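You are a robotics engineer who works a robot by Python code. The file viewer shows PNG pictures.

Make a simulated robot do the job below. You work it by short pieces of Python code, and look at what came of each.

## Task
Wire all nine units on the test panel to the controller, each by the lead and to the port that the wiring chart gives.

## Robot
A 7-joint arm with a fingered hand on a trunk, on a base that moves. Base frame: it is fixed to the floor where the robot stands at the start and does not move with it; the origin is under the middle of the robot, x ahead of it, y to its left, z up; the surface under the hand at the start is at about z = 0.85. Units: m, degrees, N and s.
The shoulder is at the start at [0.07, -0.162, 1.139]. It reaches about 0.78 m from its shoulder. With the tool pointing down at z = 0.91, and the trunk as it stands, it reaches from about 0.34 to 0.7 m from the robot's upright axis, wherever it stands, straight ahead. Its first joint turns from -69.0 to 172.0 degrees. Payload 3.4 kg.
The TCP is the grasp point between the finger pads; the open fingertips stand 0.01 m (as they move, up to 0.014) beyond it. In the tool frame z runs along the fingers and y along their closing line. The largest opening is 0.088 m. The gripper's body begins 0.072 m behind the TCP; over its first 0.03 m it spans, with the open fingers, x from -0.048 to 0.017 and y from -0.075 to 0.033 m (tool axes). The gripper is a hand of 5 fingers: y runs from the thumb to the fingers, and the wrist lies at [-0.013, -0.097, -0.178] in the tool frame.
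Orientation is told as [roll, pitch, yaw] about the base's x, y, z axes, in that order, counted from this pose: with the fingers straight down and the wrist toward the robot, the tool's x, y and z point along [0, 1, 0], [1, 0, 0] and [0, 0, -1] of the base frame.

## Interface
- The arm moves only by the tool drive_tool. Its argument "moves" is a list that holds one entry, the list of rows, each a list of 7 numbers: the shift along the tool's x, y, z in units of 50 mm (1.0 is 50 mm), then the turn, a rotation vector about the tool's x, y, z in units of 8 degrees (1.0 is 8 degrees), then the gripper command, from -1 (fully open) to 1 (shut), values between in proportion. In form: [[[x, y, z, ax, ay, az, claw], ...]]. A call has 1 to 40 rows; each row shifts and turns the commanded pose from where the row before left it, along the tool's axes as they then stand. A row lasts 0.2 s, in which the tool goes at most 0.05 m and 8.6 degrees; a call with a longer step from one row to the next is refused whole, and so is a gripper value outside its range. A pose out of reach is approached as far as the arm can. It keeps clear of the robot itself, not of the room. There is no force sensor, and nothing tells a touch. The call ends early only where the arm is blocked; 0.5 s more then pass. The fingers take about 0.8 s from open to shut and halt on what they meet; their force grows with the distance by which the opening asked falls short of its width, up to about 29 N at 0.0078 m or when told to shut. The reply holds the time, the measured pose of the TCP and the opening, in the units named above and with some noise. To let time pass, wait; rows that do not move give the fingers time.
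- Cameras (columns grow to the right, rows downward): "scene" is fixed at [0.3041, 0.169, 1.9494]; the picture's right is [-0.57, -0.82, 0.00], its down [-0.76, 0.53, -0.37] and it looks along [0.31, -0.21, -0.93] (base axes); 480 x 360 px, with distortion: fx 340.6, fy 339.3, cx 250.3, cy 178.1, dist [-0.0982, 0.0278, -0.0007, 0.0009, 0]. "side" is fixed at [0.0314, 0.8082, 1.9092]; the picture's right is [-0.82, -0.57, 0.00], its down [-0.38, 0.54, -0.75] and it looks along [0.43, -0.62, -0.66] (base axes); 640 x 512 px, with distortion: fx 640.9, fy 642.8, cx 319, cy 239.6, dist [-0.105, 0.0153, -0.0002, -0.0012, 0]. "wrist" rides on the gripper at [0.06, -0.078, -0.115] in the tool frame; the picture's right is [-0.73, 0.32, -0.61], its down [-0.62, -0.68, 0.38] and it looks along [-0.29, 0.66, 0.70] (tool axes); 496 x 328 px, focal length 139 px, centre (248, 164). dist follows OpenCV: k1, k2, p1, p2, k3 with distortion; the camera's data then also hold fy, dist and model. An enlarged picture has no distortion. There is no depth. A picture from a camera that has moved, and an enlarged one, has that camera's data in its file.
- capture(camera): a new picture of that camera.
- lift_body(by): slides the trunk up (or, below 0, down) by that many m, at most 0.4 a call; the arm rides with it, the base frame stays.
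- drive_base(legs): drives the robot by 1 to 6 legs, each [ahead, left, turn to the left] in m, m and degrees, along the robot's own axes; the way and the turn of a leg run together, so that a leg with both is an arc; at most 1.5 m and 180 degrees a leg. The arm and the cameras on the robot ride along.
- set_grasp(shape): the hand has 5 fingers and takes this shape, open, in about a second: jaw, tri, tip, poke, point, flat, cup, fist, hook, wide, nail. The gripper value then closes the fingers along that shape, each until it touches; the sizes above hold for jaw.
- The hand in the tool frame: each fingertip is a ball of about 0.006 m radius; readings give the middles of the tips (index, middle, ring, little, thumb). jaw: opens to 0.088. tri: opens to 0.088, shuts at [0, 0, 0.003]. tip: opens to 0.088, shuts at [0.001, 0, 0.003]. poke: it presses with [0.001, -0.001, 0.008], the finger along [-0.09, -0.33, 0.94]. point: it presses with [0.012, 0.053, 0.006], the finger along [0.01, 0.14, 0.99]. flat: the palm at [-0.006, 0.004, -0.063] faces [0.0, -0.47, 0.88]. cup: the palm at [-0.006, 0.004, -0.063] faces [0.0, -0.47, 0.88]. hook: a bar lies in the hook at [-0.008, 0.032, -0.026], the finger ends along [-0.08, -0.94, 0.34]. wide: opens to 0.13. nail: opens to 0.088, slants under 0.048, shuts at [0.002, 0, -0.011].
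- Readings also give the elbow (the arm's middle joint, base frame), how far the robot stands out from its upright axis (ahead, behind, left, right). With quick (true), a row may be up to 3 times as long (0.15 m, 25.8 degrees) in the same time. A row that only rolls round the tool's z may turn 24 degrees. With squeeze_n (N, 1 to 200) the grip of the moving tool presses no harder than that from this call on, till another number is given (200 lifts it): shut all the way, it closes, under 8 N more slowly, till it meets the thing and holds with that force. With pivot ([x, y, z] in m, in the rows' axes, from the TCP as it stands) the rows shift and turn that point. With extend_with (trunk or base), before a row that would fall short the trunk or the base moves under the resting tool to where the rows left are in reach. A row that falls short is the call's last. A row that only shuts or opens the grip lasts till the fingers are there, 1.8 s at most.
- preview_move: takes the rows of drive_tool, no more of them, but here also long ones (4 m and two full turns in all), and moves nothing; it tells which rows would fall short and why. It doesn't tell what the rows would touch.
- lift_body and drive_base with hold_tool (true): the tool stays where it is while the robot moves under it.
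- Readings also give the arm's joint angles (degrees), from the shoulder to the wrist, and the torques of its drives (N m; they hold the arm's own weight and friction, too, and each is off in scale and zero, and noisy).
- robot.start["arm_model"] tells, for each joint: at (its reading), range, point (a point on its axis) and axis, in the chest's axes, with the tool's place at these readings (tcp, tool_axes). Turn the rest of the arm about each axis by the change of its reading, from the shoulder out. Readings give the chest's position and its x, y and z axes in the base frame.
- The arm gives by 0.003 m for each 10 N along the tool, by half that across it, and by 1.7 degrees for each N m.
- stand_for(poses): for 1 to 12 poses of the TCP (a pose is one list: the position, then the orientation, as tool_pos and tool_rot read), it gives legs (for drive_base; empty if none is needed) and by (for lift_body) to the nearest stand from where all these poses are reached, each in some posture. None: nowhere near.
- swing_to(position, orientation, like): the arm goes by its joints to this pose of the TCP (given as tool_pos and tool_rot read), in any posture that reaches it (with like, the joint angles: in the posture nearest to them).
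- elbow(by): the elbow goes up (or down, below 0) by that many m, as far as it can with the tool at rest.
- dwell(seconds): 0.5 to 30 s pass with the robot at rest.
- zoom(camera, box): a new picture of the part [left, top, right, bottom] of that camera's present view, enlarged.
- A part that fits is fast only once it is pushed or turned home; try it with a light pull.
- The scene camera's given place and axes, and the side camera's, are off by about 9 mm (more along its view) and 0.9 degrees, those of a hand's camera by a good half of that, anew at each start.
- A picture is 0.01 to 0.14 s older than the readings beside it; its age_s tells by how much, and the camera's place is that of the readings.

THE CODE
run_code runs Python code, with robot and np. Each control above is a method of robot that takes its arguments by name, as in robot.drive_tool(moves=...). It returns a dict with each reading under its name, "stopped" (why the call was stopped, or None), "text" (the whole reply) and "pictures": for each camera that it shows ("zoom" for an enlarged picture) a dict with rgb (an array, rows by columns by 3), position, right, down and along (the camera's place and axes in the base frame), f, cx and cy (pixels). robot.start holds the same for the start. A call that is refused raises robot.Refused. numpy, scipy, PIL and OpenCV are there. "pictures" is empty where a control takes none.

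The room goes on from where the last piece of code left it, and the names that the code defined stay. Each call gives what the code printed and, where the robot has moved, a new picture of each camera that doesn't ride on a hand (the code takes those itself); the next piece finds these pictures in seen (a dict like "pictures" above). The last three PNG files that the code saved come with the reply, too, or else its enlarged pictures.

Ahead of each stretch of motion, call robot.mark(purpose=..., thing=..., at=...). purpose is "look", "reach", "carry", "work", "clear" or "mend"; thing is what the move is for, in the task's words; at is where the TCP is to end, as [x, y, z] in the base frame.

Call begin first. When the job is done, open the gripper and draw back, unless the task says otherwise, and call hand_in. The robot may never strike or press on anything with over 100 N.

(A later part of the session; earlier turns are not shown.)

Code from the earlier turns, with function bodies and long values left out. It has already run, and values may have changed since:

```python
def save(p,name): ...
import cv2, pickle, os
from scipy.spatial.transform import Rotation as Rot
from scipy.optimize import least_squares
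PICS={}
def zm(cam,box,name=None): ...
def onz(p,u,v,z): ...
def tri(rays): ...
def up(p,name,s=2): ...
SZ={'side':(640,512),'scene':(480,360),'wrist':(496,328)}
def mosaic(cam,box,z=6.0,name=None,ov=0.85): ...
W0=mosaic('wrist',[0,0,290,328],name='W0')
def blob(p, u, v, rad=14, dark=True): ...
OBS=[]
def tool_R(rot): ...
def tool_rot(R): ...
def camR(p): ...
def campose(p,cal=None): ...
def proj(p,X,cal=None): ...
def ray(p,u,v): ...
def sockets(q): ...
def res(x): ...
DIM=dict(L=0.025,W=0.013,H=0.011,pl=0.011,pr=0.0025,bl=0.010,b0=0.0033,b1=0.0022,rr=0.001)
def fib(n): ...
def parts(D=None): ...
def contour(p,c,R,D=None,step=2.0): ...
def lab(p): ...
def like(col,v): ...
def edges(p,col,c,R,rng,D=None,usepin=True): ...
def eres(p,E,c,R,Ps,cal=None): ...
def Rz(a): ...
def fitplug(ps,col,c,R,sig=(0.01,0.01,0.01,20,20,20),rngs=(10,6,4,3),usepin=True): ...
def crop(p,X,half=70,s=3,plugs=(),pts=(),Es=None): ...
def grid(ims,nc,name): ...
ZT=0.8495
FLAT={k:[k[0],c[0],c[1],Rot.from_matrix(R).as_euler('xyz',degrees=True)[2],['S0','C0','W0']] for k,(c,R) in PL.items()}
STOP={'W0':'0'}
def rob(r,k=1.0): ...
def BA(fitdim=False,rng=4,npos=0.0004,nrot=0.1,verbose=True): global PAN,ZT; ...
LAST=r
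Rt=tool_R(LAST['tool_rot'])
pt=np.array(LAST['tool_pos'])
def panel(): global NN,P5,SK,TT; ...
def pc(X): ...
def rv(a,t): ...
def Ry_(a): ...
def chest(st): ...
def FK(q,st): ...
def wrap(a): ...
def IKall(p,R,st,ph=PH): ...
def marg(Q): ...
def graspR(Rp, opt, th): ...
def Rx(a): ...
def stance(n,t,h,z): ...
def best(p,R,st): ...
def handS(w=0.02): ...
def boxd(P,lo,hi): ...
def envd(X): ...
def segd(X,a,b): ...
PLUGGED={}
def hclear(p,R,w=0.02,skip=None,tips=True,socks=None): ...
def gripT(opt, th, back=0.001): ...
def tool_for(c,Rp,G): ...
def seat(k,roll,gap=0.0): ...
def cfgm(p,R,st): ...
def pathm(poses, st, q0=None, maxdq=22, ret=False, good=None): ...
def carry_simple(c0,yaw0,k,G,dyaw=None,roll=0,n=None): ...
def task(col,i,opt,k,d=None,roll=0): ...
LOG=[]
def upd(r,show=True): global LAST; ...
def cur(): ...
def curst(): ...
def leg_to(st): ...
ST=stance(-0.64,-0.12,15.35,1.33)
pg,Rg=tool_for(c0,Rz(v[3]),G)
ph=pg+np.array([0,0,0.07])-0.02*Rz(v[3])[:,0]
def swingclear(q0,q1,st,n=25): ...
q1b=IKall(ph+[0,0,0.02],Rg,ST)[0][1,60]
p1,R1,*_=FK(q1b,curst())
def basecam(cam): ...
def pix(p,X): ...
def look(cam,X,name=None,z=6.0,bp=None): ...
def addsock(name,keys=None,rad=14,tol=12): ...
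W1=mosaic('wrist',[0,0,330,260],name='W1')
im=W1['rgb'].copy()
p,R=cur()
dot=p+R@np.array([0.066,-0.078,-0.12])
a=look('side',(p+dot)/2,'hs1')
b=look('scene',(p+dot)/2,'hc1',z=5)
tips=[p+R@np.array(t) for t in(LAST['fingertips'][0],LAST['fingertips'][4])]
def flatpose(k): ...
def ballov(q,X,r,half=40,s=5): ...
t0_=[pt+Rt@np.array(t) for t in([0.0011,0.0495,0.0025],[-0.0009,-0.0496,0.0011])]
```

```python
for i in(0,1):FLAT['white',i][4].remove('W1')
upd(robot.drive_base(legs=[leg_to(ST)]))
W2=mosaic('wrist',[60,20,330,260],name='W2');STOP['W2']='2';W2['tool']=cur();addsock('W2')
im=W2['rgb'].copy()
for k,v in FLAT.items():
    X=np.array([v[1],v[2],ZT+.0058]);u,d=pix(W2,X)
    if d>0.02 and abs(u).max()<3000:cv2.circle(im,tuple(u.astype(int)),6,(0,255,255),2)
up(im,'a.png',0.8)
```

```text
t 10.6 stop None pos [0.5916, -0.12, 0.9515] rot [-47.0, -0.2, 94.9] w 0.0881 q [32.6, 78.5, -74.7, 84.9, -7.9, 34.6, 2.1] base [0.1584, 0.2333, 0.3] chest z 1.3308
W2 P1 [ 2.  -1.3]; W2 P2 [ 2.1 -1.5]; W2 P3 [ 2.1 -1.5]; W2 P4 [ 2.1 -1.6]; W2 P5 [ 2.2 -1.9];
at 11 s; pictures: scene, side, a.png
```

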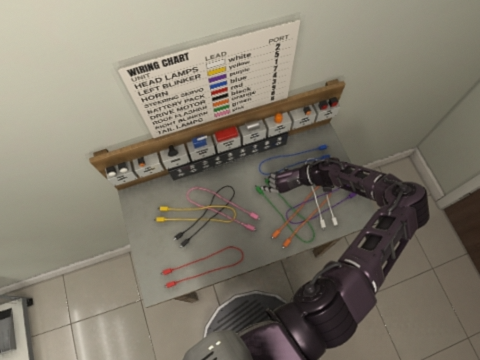

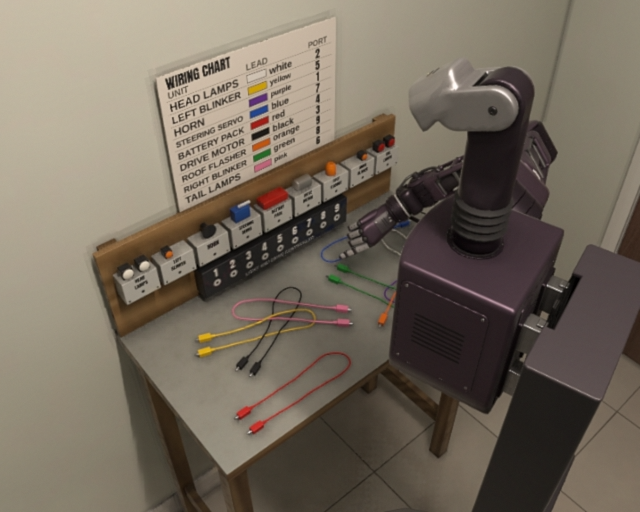

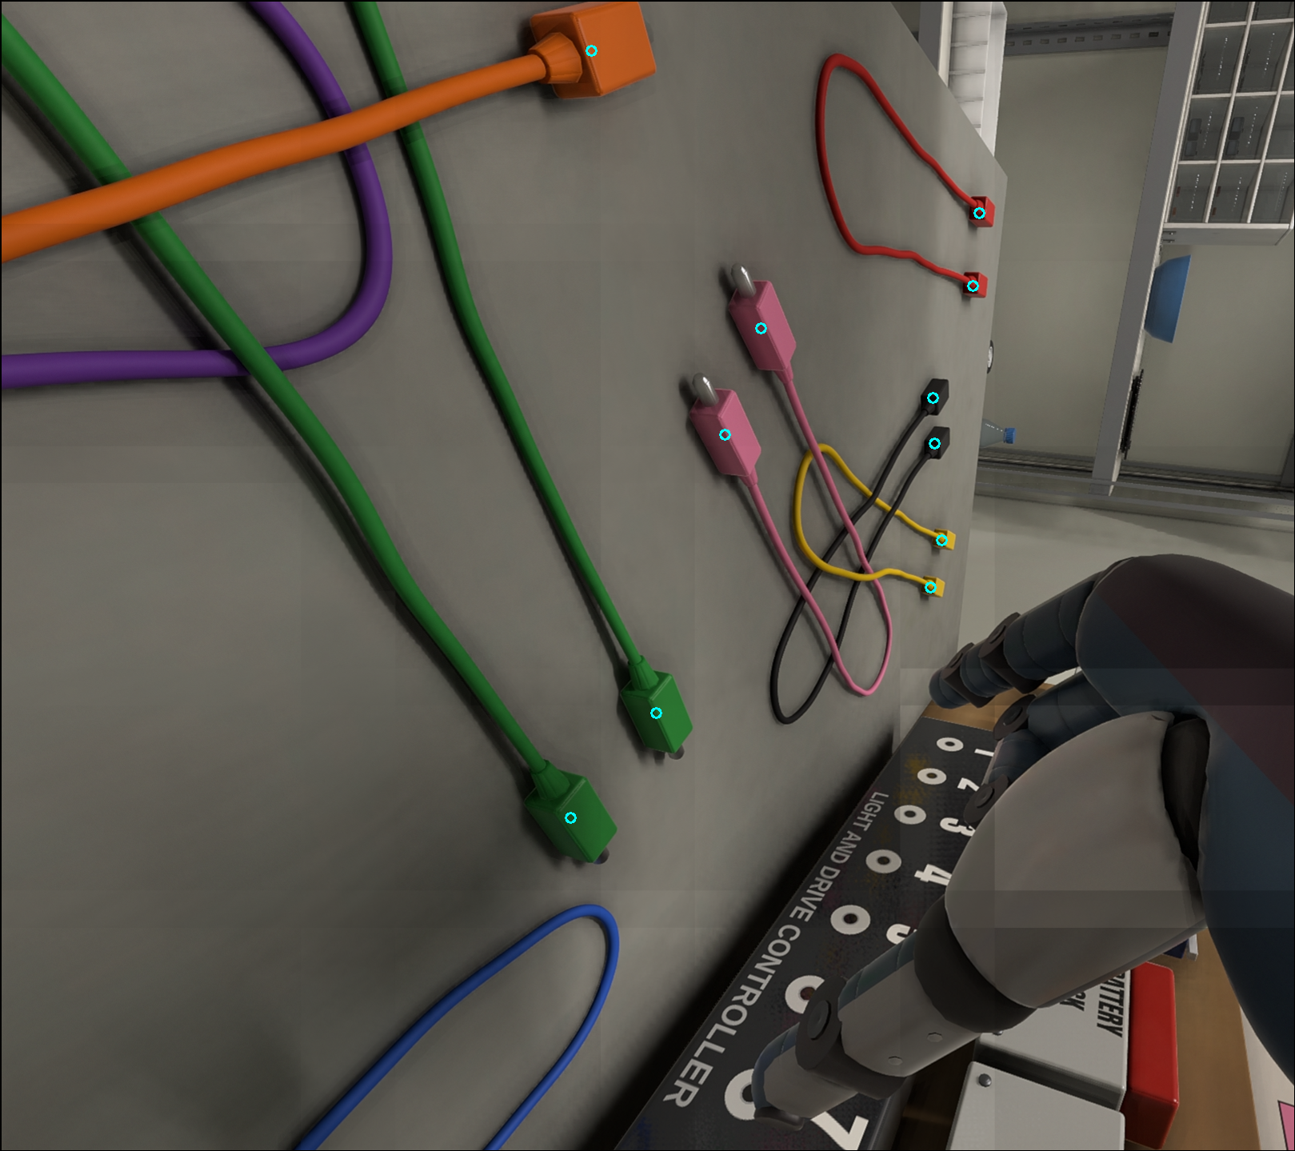

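```python
for k in[(c,i) for c in('green','pink','red','yellow') for i in(0,1)]+[('orange',0)]:FLAT[k][4].append('W2')
BA(False,6,npos=.0005,nrot=.1,verbose=False);BA(False,3,npos=.0005,nrot=.1);panel()
p,R=cur();a=look('side',p,'hs2');b=look('scene',p,'hc2');tips=[p+R@np.array(t) for t in(LAST['fingertips'][0],LAST['fingertips'][4])]
grid([crop(W2,flatpose(k)[0],100,2,[flatpose(k)]) for k in FLAT if 'W2' in FLAT[k][4] and k[0] in('green','pink')]+[ballov(a,tips[0],.006),ballov(b,tips[0],.006),ballov(b,tips[1],.006),ballov(W2,tips[0],.006,100,2),ballov(W2,tips[1],.006,100,2)],3,'a.png')
for l in LOG:
    p_,R_,*_=FK(l['joint angles'],[l['chest position'][0],l['chest position'][1],np.degrees(np.arctan2(l['chest axes'][0][1],l['chest axes'][0][0])),l['chest position'][2]]);print(p_-l['tool_pos'],l['chest axes'],l['robot x, y, heading'],l['chest position'])
```

```text
cost 209.48971862641466 3888 sock rms px 0.09453862333453007
side [ 0.2463 -0.2609  0.106 ] [0.0003 0.0009 0.0084]
scene [0.3588 0.1234 0.1318] [-0.0012  0.0039 -0.006 ]
wrist [ 0.5164 -0.1551 -0.1659] [ 0.0017 -0.002   0.0014]
PAN [ 0.7493 -0.0595  0.9046 -0.2642  0.0439  0.0858  0.0828 -0.0001  0.    ] -15.13741299870469 ZT 0.8528039153705538 sd [0.0009 0.0011 0.0019 0.0016] 0.0018924720558487489
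0 [ 0.1063 -0.0486  0.0607] [-0.0001 -0.0001  0.0002]
1 [-0.0102  0.0674 -0.0285] [ 0.0004 -0.     -0.0001]
2 [-0.0397 -0.0358 -0.0503] [-0.0003  0.     -0.0001]
[-0.0007  0.0026 -0.0003] [[1.0, 0.0, -0.0002], [0.0, 1.0, 0.0018], [0.0002, -0.0018, 1.0]] [-0.0019, -0.0024, 0.2] [0.0002, -0.0023, 1.3304]
[-0.0003  0.0028  0.0001] [[1.0, 0.0, -0.0001], [0.0, 1.0, 0.0025], [0.0001, -0.0025, 1.0]] [-0.0019, -0.0024, 0.2] [-0.0001, -0.0029, 1.3303]
[-0.0002 -0.0006  0.0012] [[1.0, 0.0036, 0.0001], [-0.0036, 1.0, 0.0028], [-0.0001, -0.0028, 1.0]] [0.1584, 0.2333, 0.3] [0.1598, 0.229, 1.3308]
at 11 s; pictures: a.png
```

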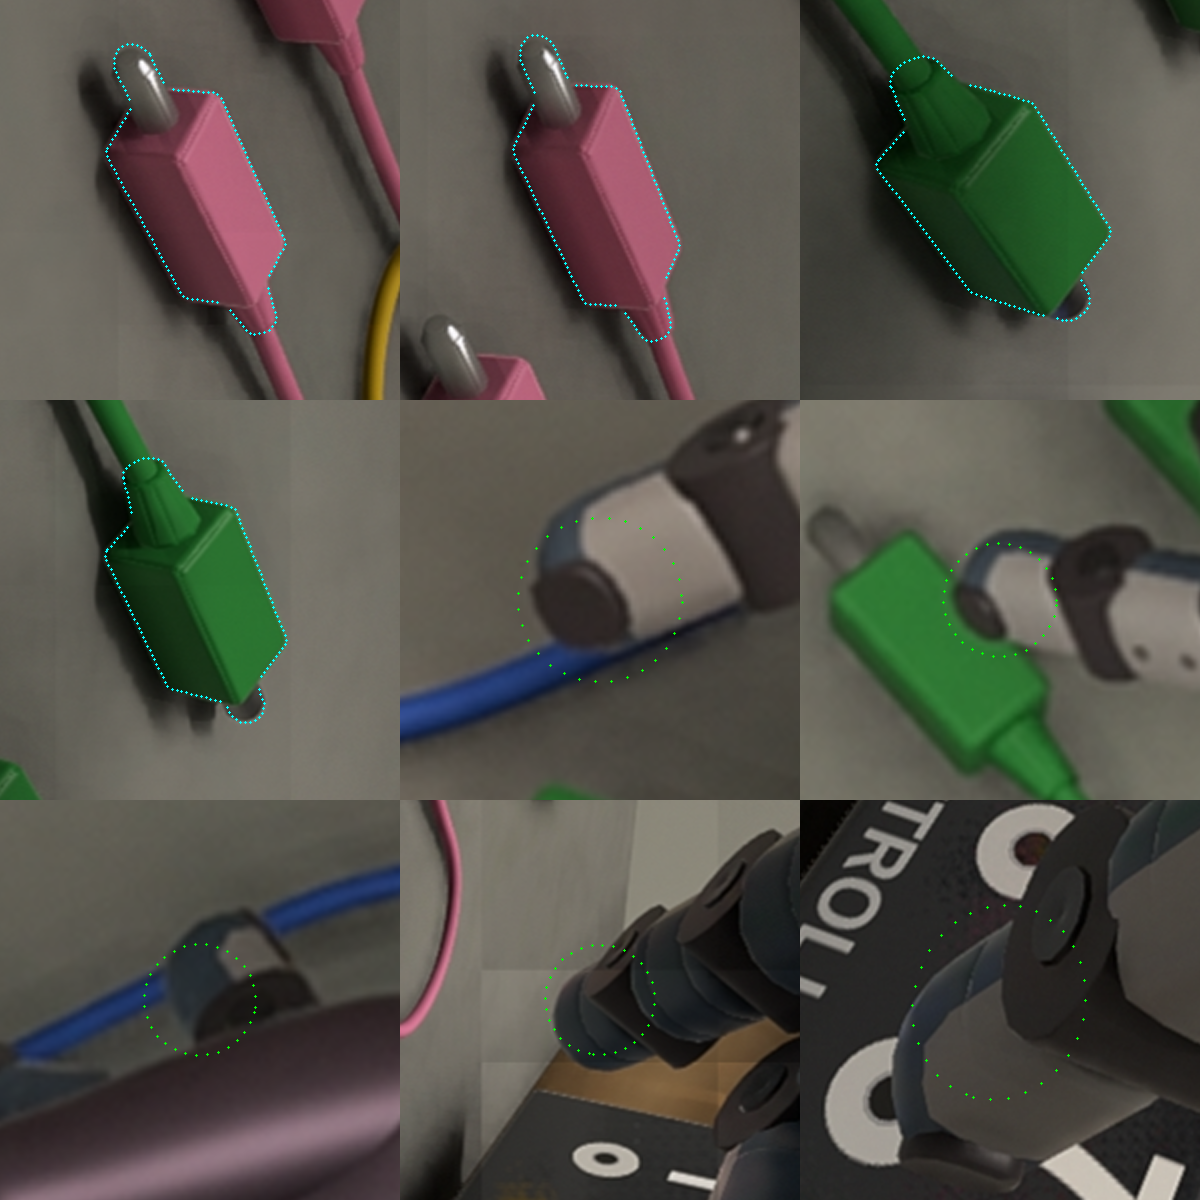

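```python
W0['tool']=(np.array(robot.start['tool_pos']),tool_R(robot.start['tool_rot']));PICS['h3']['tool']=(pt,Rt)
for q in(W0,PICS['h3'],W1,W2):
    p,R=q['tool'];print((q['position']-p)@R,Rot.from_matrix(R.T@camR(q)).as_rotvec(degrees=True))
for l in LOG:print(l['fingertips'][0],l['fingertips'][4],l['width'])
```

```text
[ 0.0586 -0.0791 -0.1162] [-39.5807  45.6968 136.1023]
[ 0.0584 -0.0791 -0.1162] [-39.5025  45.7    136.1474]
[ 0.0593 -0.0788 -0.1142] [-39.3575  45.6334 136.1286]
[ 0.0586 -0.0808 -0.1155] [-39.3977  45.7812 136.0055]
[0.0011, 0.0495, 0.0025] [-0.0009, -0.0496, 0.0011] 0.0881
[-0.0001, 0.0489, 0.0016] [-0.0009, -0.0496, 0.0011] 0.0881
[-0.0001, 0.0489, 0.0016] [-0.0009, -0.0496, 0.0011] 0.0881
at 11 s; pictures: none, as the robot has not moved
```

```python
MR=Rot.from_matrix([q['tool'][1].T@camR(q) for q in(W0,PICS['h3'],W1,W2)]).mean().as_matrix();MP=np.array([0.0597,-0.0784,-0.1146])
def toolof(q):R=camR(q)@MR.T;return q['position']-R@MP,R
def cur():return toolof(robot.capture(camera='wrist')['pictures']['wrist'])
ims=[]
for q,ns,ft in((PICS['h3'],('h1','h2'),[[0.0011,0.0495,0.0025],[-0.0009,-0.0496,0.0011]]),(W1,('hs1','hc1'),[[-0.0001,0.0489,0.0016],[-0.0009,-0.0496,0.0011]]),(W2,('hs2','hc2'),[[-0.0001,0.0489,0.0016],[-0.0009,-0.0496,0.0011]])):
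    p,R=toolof(q);T=[p+R@np.array(t) for t in ft]
    ims+=[ballov(PICS[n],X,.006,40,4) for n in ns for X in T]+[ballov(W0 if q is PICS['h3'] else q,X,.006,100,1.6) for X in T]
grid(ims,6,'a.png')
```

```text
at 11 s; pictures: a.png
```

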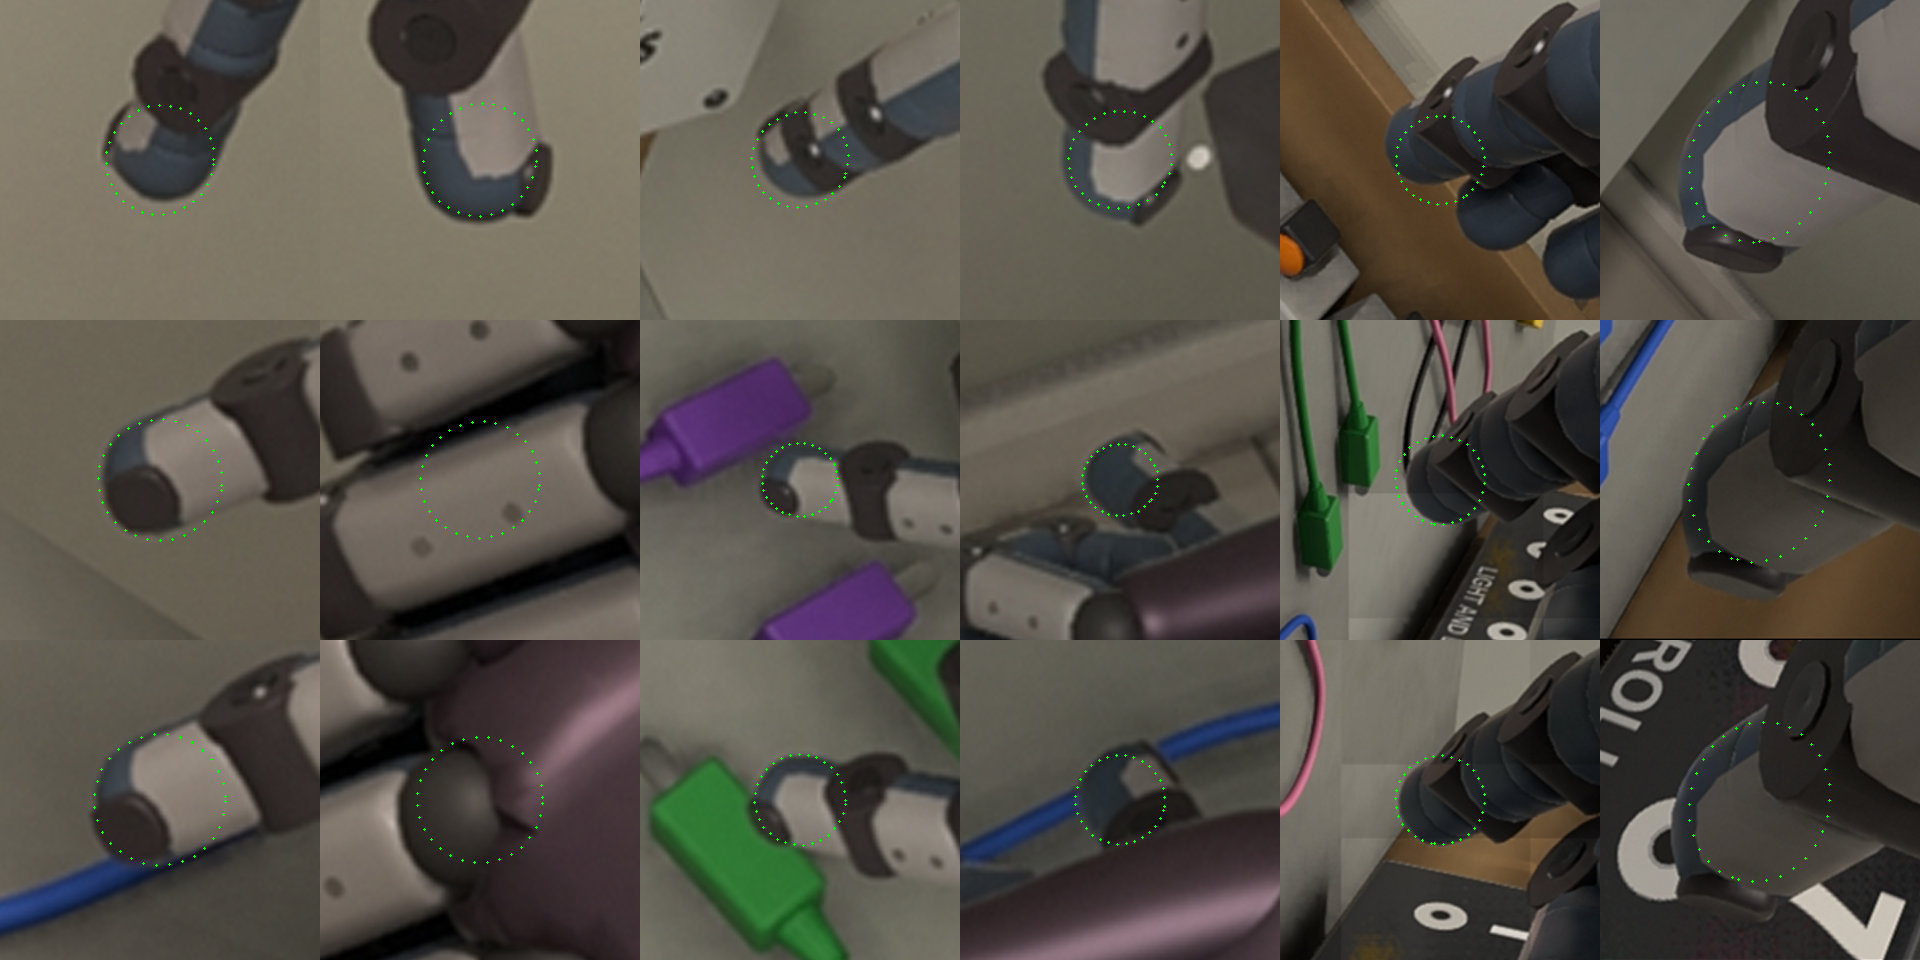

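```python
def gval(w):return float(np.clip(1-2*w/0.088,-1,1))
GRIP=[-1.0]
def dense(wps,rnd=0.02):
    # wps: list of (p,R[,g]); straight pieces with rounded corners
    P=[];Rs=[];Gs=[];g=wps[0][2]
    for a,b in zip(wps[:-1],wps[1:]):
        g1=b[2] if len(b)>2 and b[2] is not None else g;w=Rot.from_matrix(a[1].T@b[1]).as_rotvec()
        n=max(2,int(max(np.linalg.norm(b[0]-a[0])/0.001,np.degrees(np.linalg.norm(w))/0.3)))
        s=np.arange(n)[:,None]/n;P.append(a[0]+(b[0]-a[0])*s);Rs.append(a[1]@Rot.from_rotvec(w*s).as_matrix());Gs.append(g+(g1-g)*s[:,0]);g=g1
    P=np.r_[np.concatenate(P),[wps[-1][0]]];Rs=np.r_[np.concatenate(Rs),[wps[-1][1]]];Gs=np.r_[np.concatenate(Gs),g]
    k=int(rnd/0.001)
    if k>1 and len(wps)>2:
        n=len(P);i=np.arange(n);h=np.minimum(k,np.minimum(i,n-1-i)//2);cs=np.r_[np.zeros((1,3)),np.cumsum(P,0)];P=(cs[i+h+1]-cs[i-h])/(2*h+1)[:,None]
        cr=np.r_[np.zeros((1,3,3)),np.cumsum(Rs,0)];M=cr[i+h+1]-cr[i-h];U,_,Vt=np.linalg.svd(M);Rs=U@Vt
    return P,Rs,Gs
def sample(wps,v=0.03,w=7.0,rnd=0.02,v0=0.4,v1=0.25):
    P,Rs,Gs=dense(wps,rnd);dp=np.linalg.norm(np.diff(P,axis=0),axis=1);dr=np.degrees(Rot.from_matrix(np.swapaxes(Rs[:-1],1,2)@Rs[1:]).magnitude())
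    s=np.r_[0,np.cumsum(np.maximum(np.maximum(dp/v,dr/w),1e-9))];L=s[-1]
    f=np.minimum(1,np.minimum(np.sqrt(v0**2+0.6*s),np.sqrt(v1**2+0.45*(L-s))));t=np.r_[0,np.cumsum(np.diff(s)/((f[1:]+f[:-1])/2))]
    n=max(1,int(np.ceil(t[-1]-1e-6)));x=np.interp(np.arange(1,n+1)/n*t[-1],t,np.arange(len(t)));out=[]
    for a in x:
        i=min(int(a),len(P)-2);u=a-i;out.append((P[i]+(P[i+1]-P[i])*u,Rs[i]@Rot.from_rotvec(Rot.from_matrix(Rs[i].T@Rs[i+1]).as_rotvec()*u).as_matrix(),float(Gs[i]+(Gs[i+1]-Gs[i])*u)))
    return out
def torows(p,R,ps):
    rows=[]
    for q,Q,g in ps:
        rows.append([float(a) for a in np.r_[R.T@(q-p)/0.05,Rot.from_matrix(R.T@Q).as_rotvec(degrees=True)/8,np.clip(g,-1,1)]]);p,R=q,Q
    return rows
def plan(wps,**k):
    p,R=cur();ps=sample([(p,R,GRIP[0])]+list(wps),**k);return ps,torows(p,R,ps)
def run(rows,show=True,**k):
    for i in range(0,len(rows),40):
        r=upd(robot.drive_tool(moves=[rows[i:i+40]],**k),show);GRIP[0]=rows[i:i+40][-1][6]
        if r['stopped']:print(r['text']);return False
    return True
def perr(p,R):
    a,B=cur();e=a-p;print('err n,t,z mm',np.round([e@NN*1e3,e@TT*1e3,e[2]*1e3],2),'rot',Rot.from_matrix(B@R.T).as_rotvec(degrees=True).round(2))
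def prev(rows):
    t=robot.preview_move(moves=[rows[:40]])['text'];return t.split('\nfingertips')[0]
def go(wps,sq=None,chk=True,**k):
    ps,rows=plan(wps,**k)
    if chk:
        t=prev(rows)
        if not t.startswith('every row'):print('NOT RUN',len(rows),t);return False
    ok=run(rows,**({'squeeze_n':sq} if sq else {}));perr(*wps[-1][:2]);return ok
def gripT(opt,th,back=0.001,hi=0.0012):
    R=graspR(np.eye(3),opt,th);p=np.array([-back,0,hi])-R@np.array([0.0005,0,0.003]);return -R.T@p,R.T
G=gripT('B',47,0.002);pg,Rg=tool_for(*flatpose(('green',0)),G)
go([(pg+[0,0,0.05],Rg,gval(.03)),(pg+[0,0,0.018],Rg,gval(.028))]);print(LAST['fingertips'])
def views(X,tag,cams=('side','scene','wrist')):return [look(c,X,tag+c,z=6 if c!='wrist' else 5) for c in cams]
p,R=cur();V=views(pg+[0,0,.008],'v1');grid([cv2.resize(q['rgb'],None,fx=1.3,fy=1.3) for q in V],2,'a.png')
```

```text
t 12.1 stop None pos [0.6124, -0.125, 0.8773] rot [-47.0, -0.2, 94.9] w 0.0254 q [30.0, 64.1, -73.4, 63.3, -7.8, 42.3, -3.4] base [0.1585, 0.2333, 0.3] chest z 1.3308
err n,t,z mm [-3.55 -0.71 -1.34] rot [0.15 0.13 0.04]
[[0.0017, 0.0099, 0.001], [-0.0073, -0.0035, -0.0417], [-0.0205, -0.0059, -0.0473], [-0.0295, -0.0076, -0.0532], [0.0014, -0.0135, 0.0012]]
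at 12 s; pictures: scene, side, a.png
```

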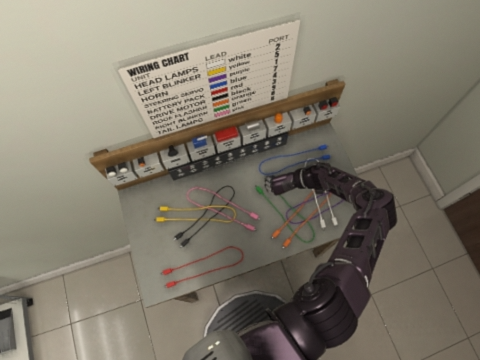

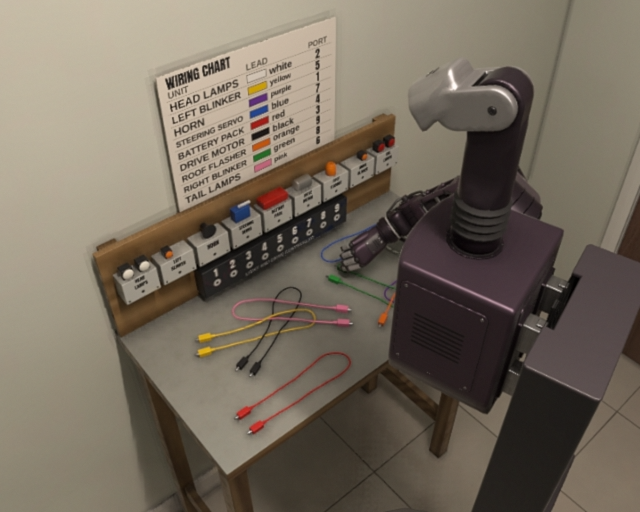

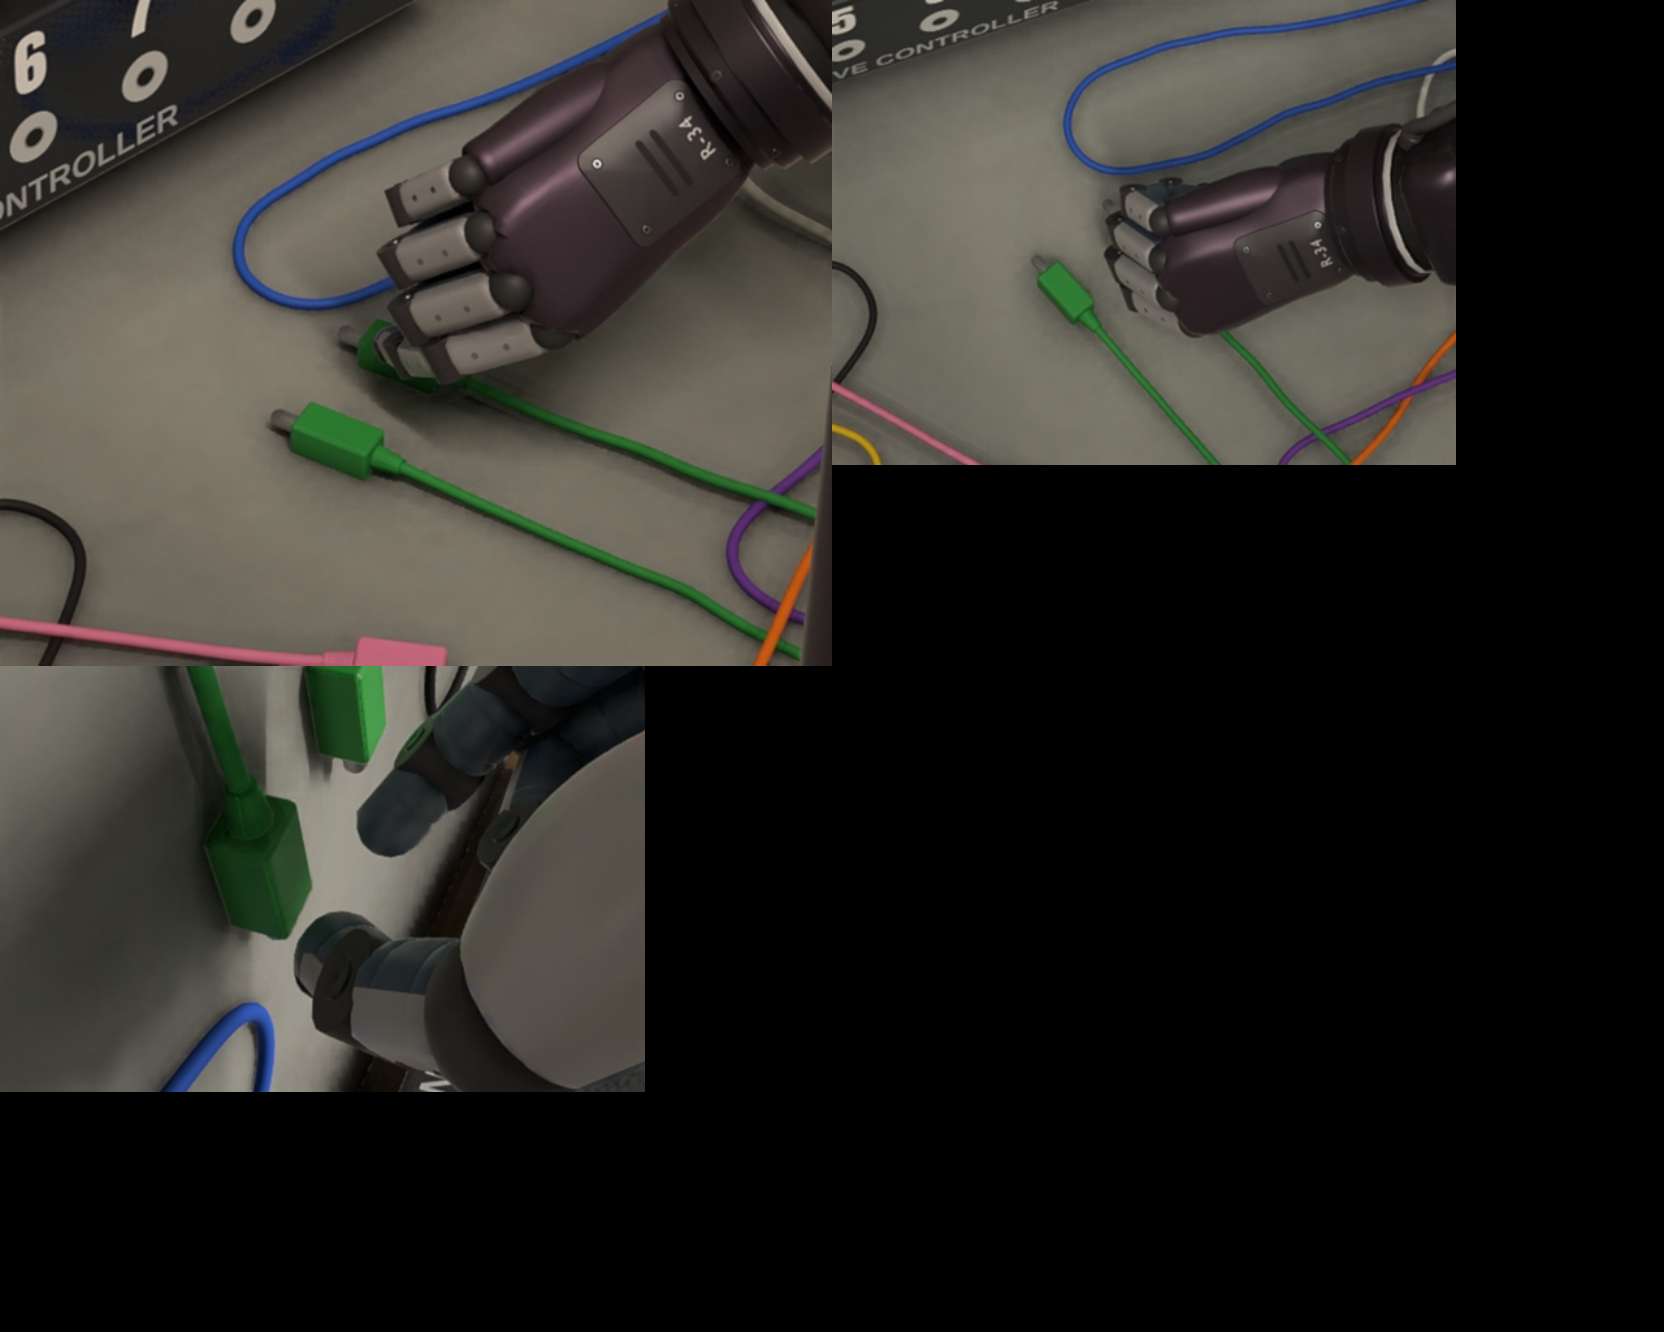

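```python
print(LAST['text'])
q=V[2];p,R=toolof(q);T=[p+R@np.array(LAST['fingertips'][i]) for i in(0,4)]
c,Rp,inf=fitplug([q],'green',*flatpose(('green',0)),sig=(.002,.002,.0005,1,1,2));print(c-flatpose(('green',0))[0],inf['med'])
grid([ballov(q,X,.006,100,2) for X in T]+[crop(q,c,100,2,[flatpose(('green',0))]),ballov(V[0],T[0],.006),crop(V[0],c,60,3,[flatpose(('green',0))])],3,'a.png')
print(p-LAST['tool_pos'],pg+[0,0,.018])
```

```text
t: 12.1
tool_pos: [0.6124, -0.125, 0.8773]
tool_rot: [-47.0, -0.2, 94.9]
width: 0.0254
shape: tip
fingertips: [[0.0017, 0.0099, 0.001], [-0.0073, -0.0035, -0.0417], [-0.0205, -0.0059, -0.0473], [-0.0295, -0.0076, -0.0532], [0.0014, -0.0135, 0.0012]]
joint angles: [30.0, 64.1, -73.4, 63.3, -7.8, 42.3, -3.4]
joint torques: [4.58, 8.21, 3.63, 0.16, 0.46, 0.27, 0.06]
elbow: [0.3191, -0.1948, 1.1984]
joints allow a turn about the tool's z of: [340.0, -150.0]
trunk travel left (down, up): [-0.817, 0.123]
robot x, y, heading: [0.1585, 0.2333, 0.3]
stands out: [0.464, 0.261, 0.261, 0.516]
chest position: [0.1602, 0.2295, 1.3308]
chest axes: [[1.0, 0.0035, -0.0002], [-0.0035, 1.0, 0.0024], [0.0002, -0.0024, 1.0]]
[-0.0017  0.0007 -0.0004] [0.18]
[-0.0017  0.0005  0.0016] [ 0.6139 -0.1261  0.8802]
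at 12 s; pictures: a.png
```

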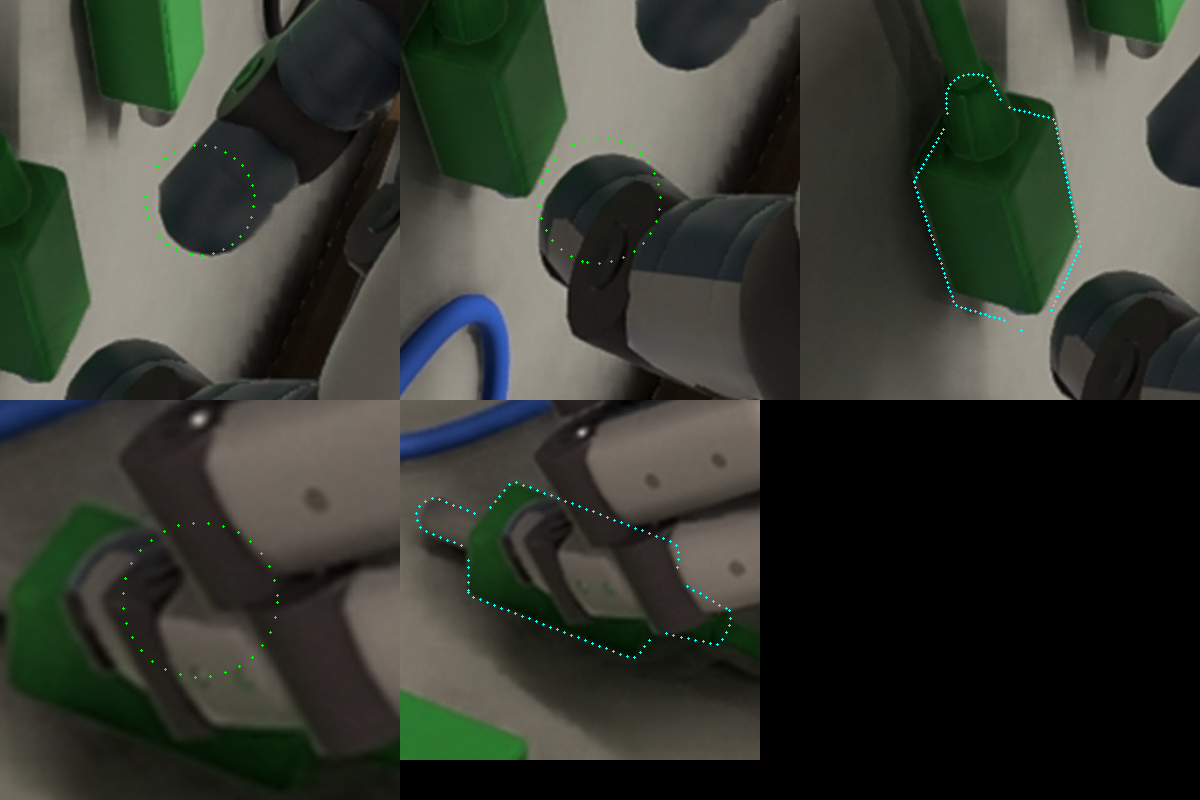

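```python
def sockobs(p,keys=None,tol=14):
    out=[];H,W=p['rgb'].shape[:2];R,o=campose(p)
    for k in keys or SK:
        if k in PLUGGED or (SK[k]-o)@R[:,2]<0.03:continue
        u=proj(p,SK[k]);r=int(max(12,1.7*np.linalg.norm(proj(p,SK[k]+[0,0,.003])-u)+6,1.7*np.linalg.norm(proj(p,SK[k]+.003*TT)-u)+6))
        if not(r+tol<u[0]<W-r-tol and r+tol<u[1]<H-r-tol):continue
        try:b=blob(p,*u,rad=r)
        except Exception:b=None
        if b is not None and np.linalg.norm(b-u)<tol:out.append((k,b))
    return out
def locate(ps,flats=(),socks=None,rngs=(14,7,3),npos=0.001,nrot=0.08,seated=()):
    # refine the hand camera's place (shared by the pictures ps) from known flat plugs and sockets
    x=np.zeros(6);Ps=parts();sg=np.r_[[np.radians(nrot)]*3,[npos]*3]
    def st(x):
        for p in ps:p['extra']=x.copy()
    objs=[(k[0],*flatpose(k)) for k in flats]+list(seated)
    for rng in rngs:
        st(x);Es=[(p,edges(p,col,c,R,rng)[::2],c,R) for p in ps for col,c,R in objs if (c-p['position'])@p['along']>0.04];So=[(p,k,b) for p in ps for k,b in (sockobs(p,socks,tol=rng+2) if socks!=[] else [])]
        def rs(x):
            st(x);k=max(rng/4,0.8)
            return np.concatenate([rob(eres(p,E,c,R,Ps)/0.6,k)*.4 for p,E,c,R in Es]+[rob((proj(p,SK[kk])-b)/0.5,2*k) for p,kk,b in So]+[x/sg])
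        s=least_squares(rs,x,x_scale=sg);x=s.x
    st(x);sd=np.sqrt(np.diag(np.linalg.inv(s.jac.T@s.jac)));R=camR(ps[0])
    print('locate shift',(R@x[3:]*1e3).round(2),'rot',np.degrees(x[:3]).round(2),'sd',(sd[3:]*1e3).round(2),'edges',[len(e[1]) for e in Es],'socks',[(k,(proj(p,SK[k])-b).round(1).tolist()) for p,k,b in So])
    return toolx(ps[0])
def toolx(q):
    R=camR(q);e=q.get('extra',np.zeros(6));R2=R@Rot.from_rotvec(e[:3]).as_matrix()@MR.T;return q['position']+R@e[3:]-R2@MP,R2
q2=look('wrist',(flatpose(('pink',0))[0]+flatpose(('green',1))[0])/2,z=3.5)
p,R=locate([V[2],q2],[('green',0),('green',1),('pink',0),('pink',1)],socks=[])
print(p,LAST['tool_pos'],toolof(q2)[0],pg+[0,0,.018])
up(q2,'a.png',2)
```

```text
locate shift [ 1.25 -0.93  0.56] rot [-0.03  0.   -0.03] sd [0.23 0.25 0.43] edges [60, 46, 0, 0, 3, 33, 22, 4] socks []
[ 0.612  -0.1255  0.8795] [0.6124, -0.125, 0.8773] [ 0.6107 -0.1245  0.8789] [ 0.6139 -0.1261  0.8802]
at 12 s; pictures: a.png
```

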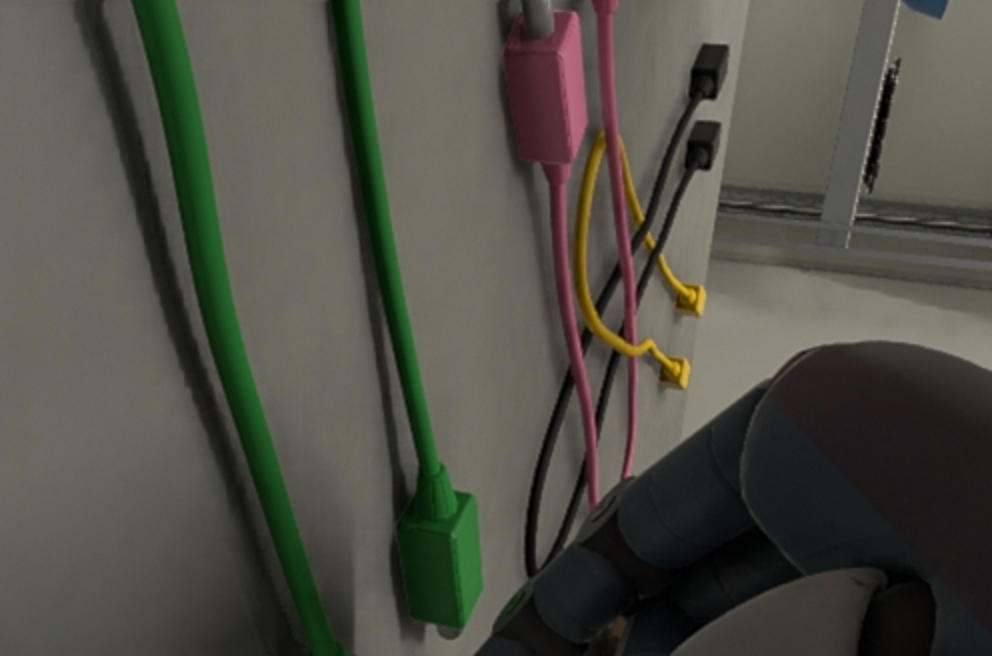

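```python
LOC={}
def cur():
    if LOC.get('t')==len(LOG):return LOC['pose']
    p,R=toolof(robot.capture(camera='wrist')['pictures']['wrist']);R2=tool_R(LAST['tool_rot'])
    return (p+np.array(LAST['tool_pos']))/2,Rot.from_matrix([R,R2]).mean().as_matrix()
def setloc(p,R):LOC.update(t=len(LOG),pose=(p,R))
setloc(p,R)
PC=np.array([0.0012,-0.0015,0.0012])
def gripT(opt,th,back=0.001,hi=0.0017):
    R=graspR(np.eye(3),opt,th);p=np.array([-back,0,hi])-R@PC;return -R.T@p,R.T
G=gripT('B',47,0.002);pg,Rg=tool_for(*flatpose(('green',0)),G)
GRIP[0]=gval(.04)
ps,rows=plan([(pg+[0,0,0.014],Rg,gval(.04)),(pg,Rg,gval(.04))],v=0.008);print(len(rows));run(rows);perr(pg,Rg);print(LAST['fingertips'])
V=views(pg,'v2');p,R=locate([V[2]],[('green',0),('green',1)],socks=[]);print(p-pg)
T=[p+R@np.array(LAST['fingertips'][i]) for i in(0,4)]
grid([crop(V[2],pg,130,2.5,[flatpose(('green',0))],T),crop(V[0],pg,100,3.25,[flatpose(('green',0))],T)],2,'a.png')
```

```text
5
t 13.5 stop None pos [0.6179, -0.1249, 0.8616] rot [-47.0, -0.2, 94.9] w 0.0395 q [30.3, 59.9, -73.2, 56.4, -8.2, 45.0, -4.4] base [0.1585, 0.2333, 0.3] chest z 1.3309
err n,t,z mm [ 1.62 -0.35 -0.05] rot [ 0.17  0.02 -0.07]
[[-0.0007, 0.0263, 0.0036], [-0.0067, -0.0028, -0.0398], [-0.0211, -0.0064, -0.0468], [-0.0305, -0.0073, -0.0522], [0.0005, -0.026, 0.0021]]
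locate shift [ 1.35 -1.41  0.32] rot [-0.03 -0.   -0.  ] sd [0.22 0.3  0.73] edges [60, 11] socks []
[ 0.0024 -0.0012  0.0006]
at 14 s; pictures: scene, side, a.png
```

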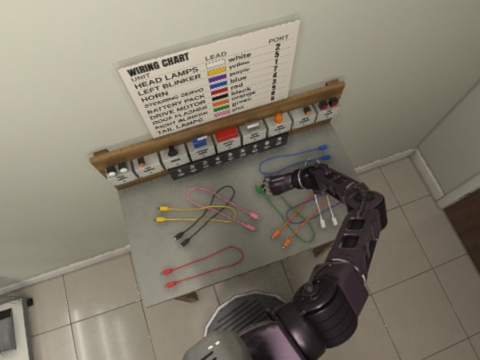

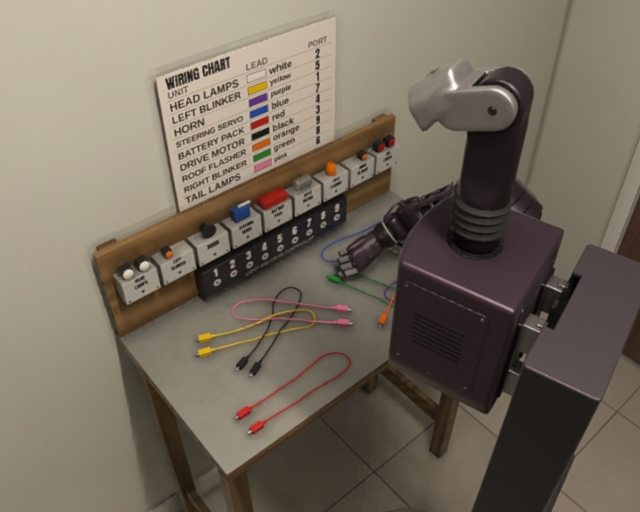

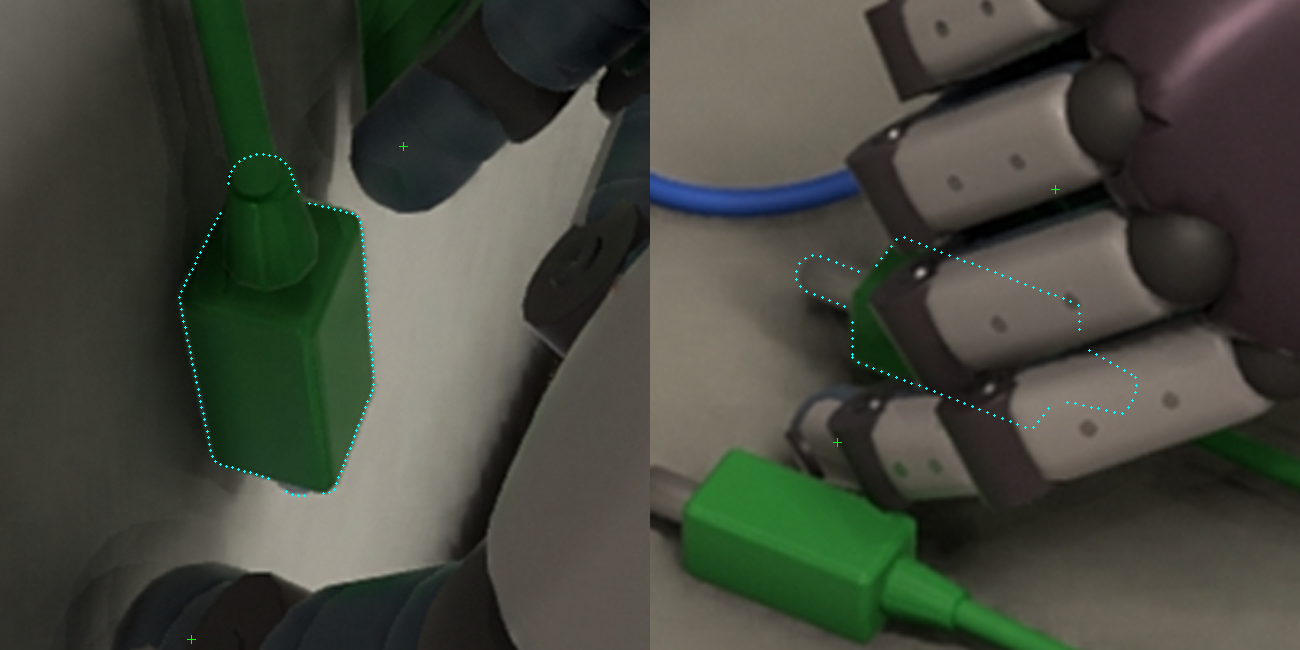

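```python
setloc(p,R);pgr,Rgr=p,R
run([[0,0,0,0,0,0,1.0]],squeeze_n=25);print(LAST['fingertips'])
V=views(pg,'v3');p,R=locate([V[2]],[('green',1)],socks=[],rngs=(4,3))
c,Rp,inf=fitplug([V[2]],'green',*flatpose(('green',0)),sig=(.003,.003,.001,10,10,10));print(c-flatpose(('green',0))[0],Rot.from_matrix(flatpose(('green',0))[1].T@Rp).as_euler('xyz',degrees=True),inf['med'],inf['sd'])
T=[p+R@np.array(LAST['fingertips'][i]) for i in(0,4)]
grid([crop(V[2],pg,130,2.5,[(c,Rp)],T),crop(V[0],pg,100,3.25,[(c,Rp)],T)],2,'a.png')
```

```text
t 15.7 stop None pos [0.6179, -0.1247, 0.8617] rot [-47.0, -0.2, 94.9] w 0.0068 q [30.3, 60.0, -73.3, 56.6, -8.3, 44.8, -4.3] base [0.1585, 0.2333, 0.3] chest z 1.3309
[[0.0009, 0.008, 0.0028], [-0.0074, -0.0035, -0.0445], [-0.0203, -0.0063, -0.0501], [-0.0296, -0.0059, -0.0548], [-0.0031, -0.0103, 0.0011]]
locate shift [ 0.16 -0.52 -0.15] rot [-0.01 -0.    0.  ] sd [0.26 0.9  0.94] edges [22] socks []
[0.0013 0.0011 0.0005] [-11.8298  -0.9656   6.5756] [0.3] [1.1859 1.0227 0.5151 1.8873 0.4037 0.717 ]
at 16 s; pictures: scene, side, a.png
```

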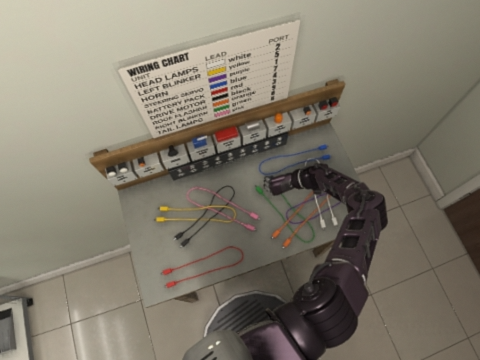

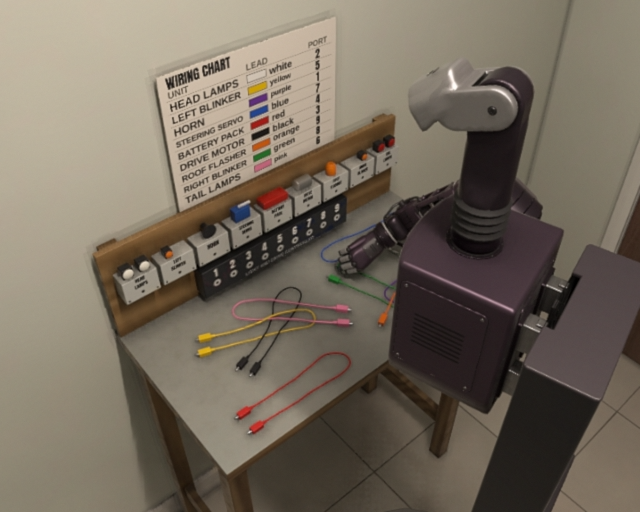

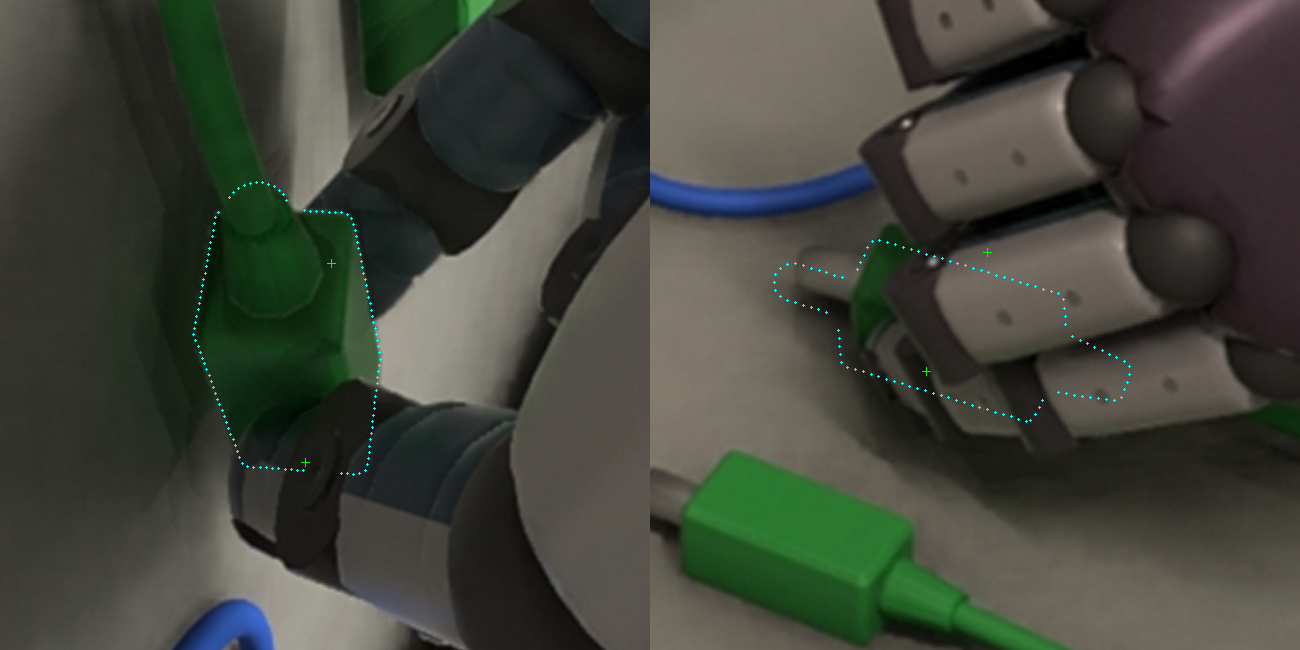

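```python
setloc(pgr,Rgr);c0,R0=flatpose(('green',0));G=(Rgr.T@(c0-pgr),Rgr.T@R0)
robot.mark(purpose='carry',thing='plug of the green lead to port 8',at=[float(a) for a in tool_for(*seat('P8',0),G)[0]])
pa,Ra=tool_for(*seat('P8',0,0.028),G)
go([(pgr+[0,0,0.035],Rgr),(pa-NN*0.015,Ra),(pa,Ra)],v=0.02,rnd=0.012);print(LAST['fingertips'])
V=views(pa,'v4');q2=look('wrist',pa+NN*0.02,z=2.2);grid([cv2.resize(q['rgb'],None,fx=1.5,fy=1.5) for q in V+[q2]],2,'a.png')
```

```text
t 17.8 stop None pos [0.6741, -0.1746, 0.907] rot [-47.1, -0.1, 74.5] w 0.0057 q [34.9, 63.6, -71.3, 62.2, -4.4, 27.6, 7.5] base [0.1585, 0.2333, 0.3] chest z 1.3309
err n,t,z mm [-1.78 -0.6  -1.41] rot [-0.13 -0.14 -0.08]
[[0.0009, 0.008, 0.0028], [-0.0069, -0.0022, -0.0489], [-0.0217, -0.0032, -0.0551], [-0.0308, -0.0036, -0.06], [0.0101, -0.0086, 0.0008]]
at 19 s; pictures: scene, side, a.png
```

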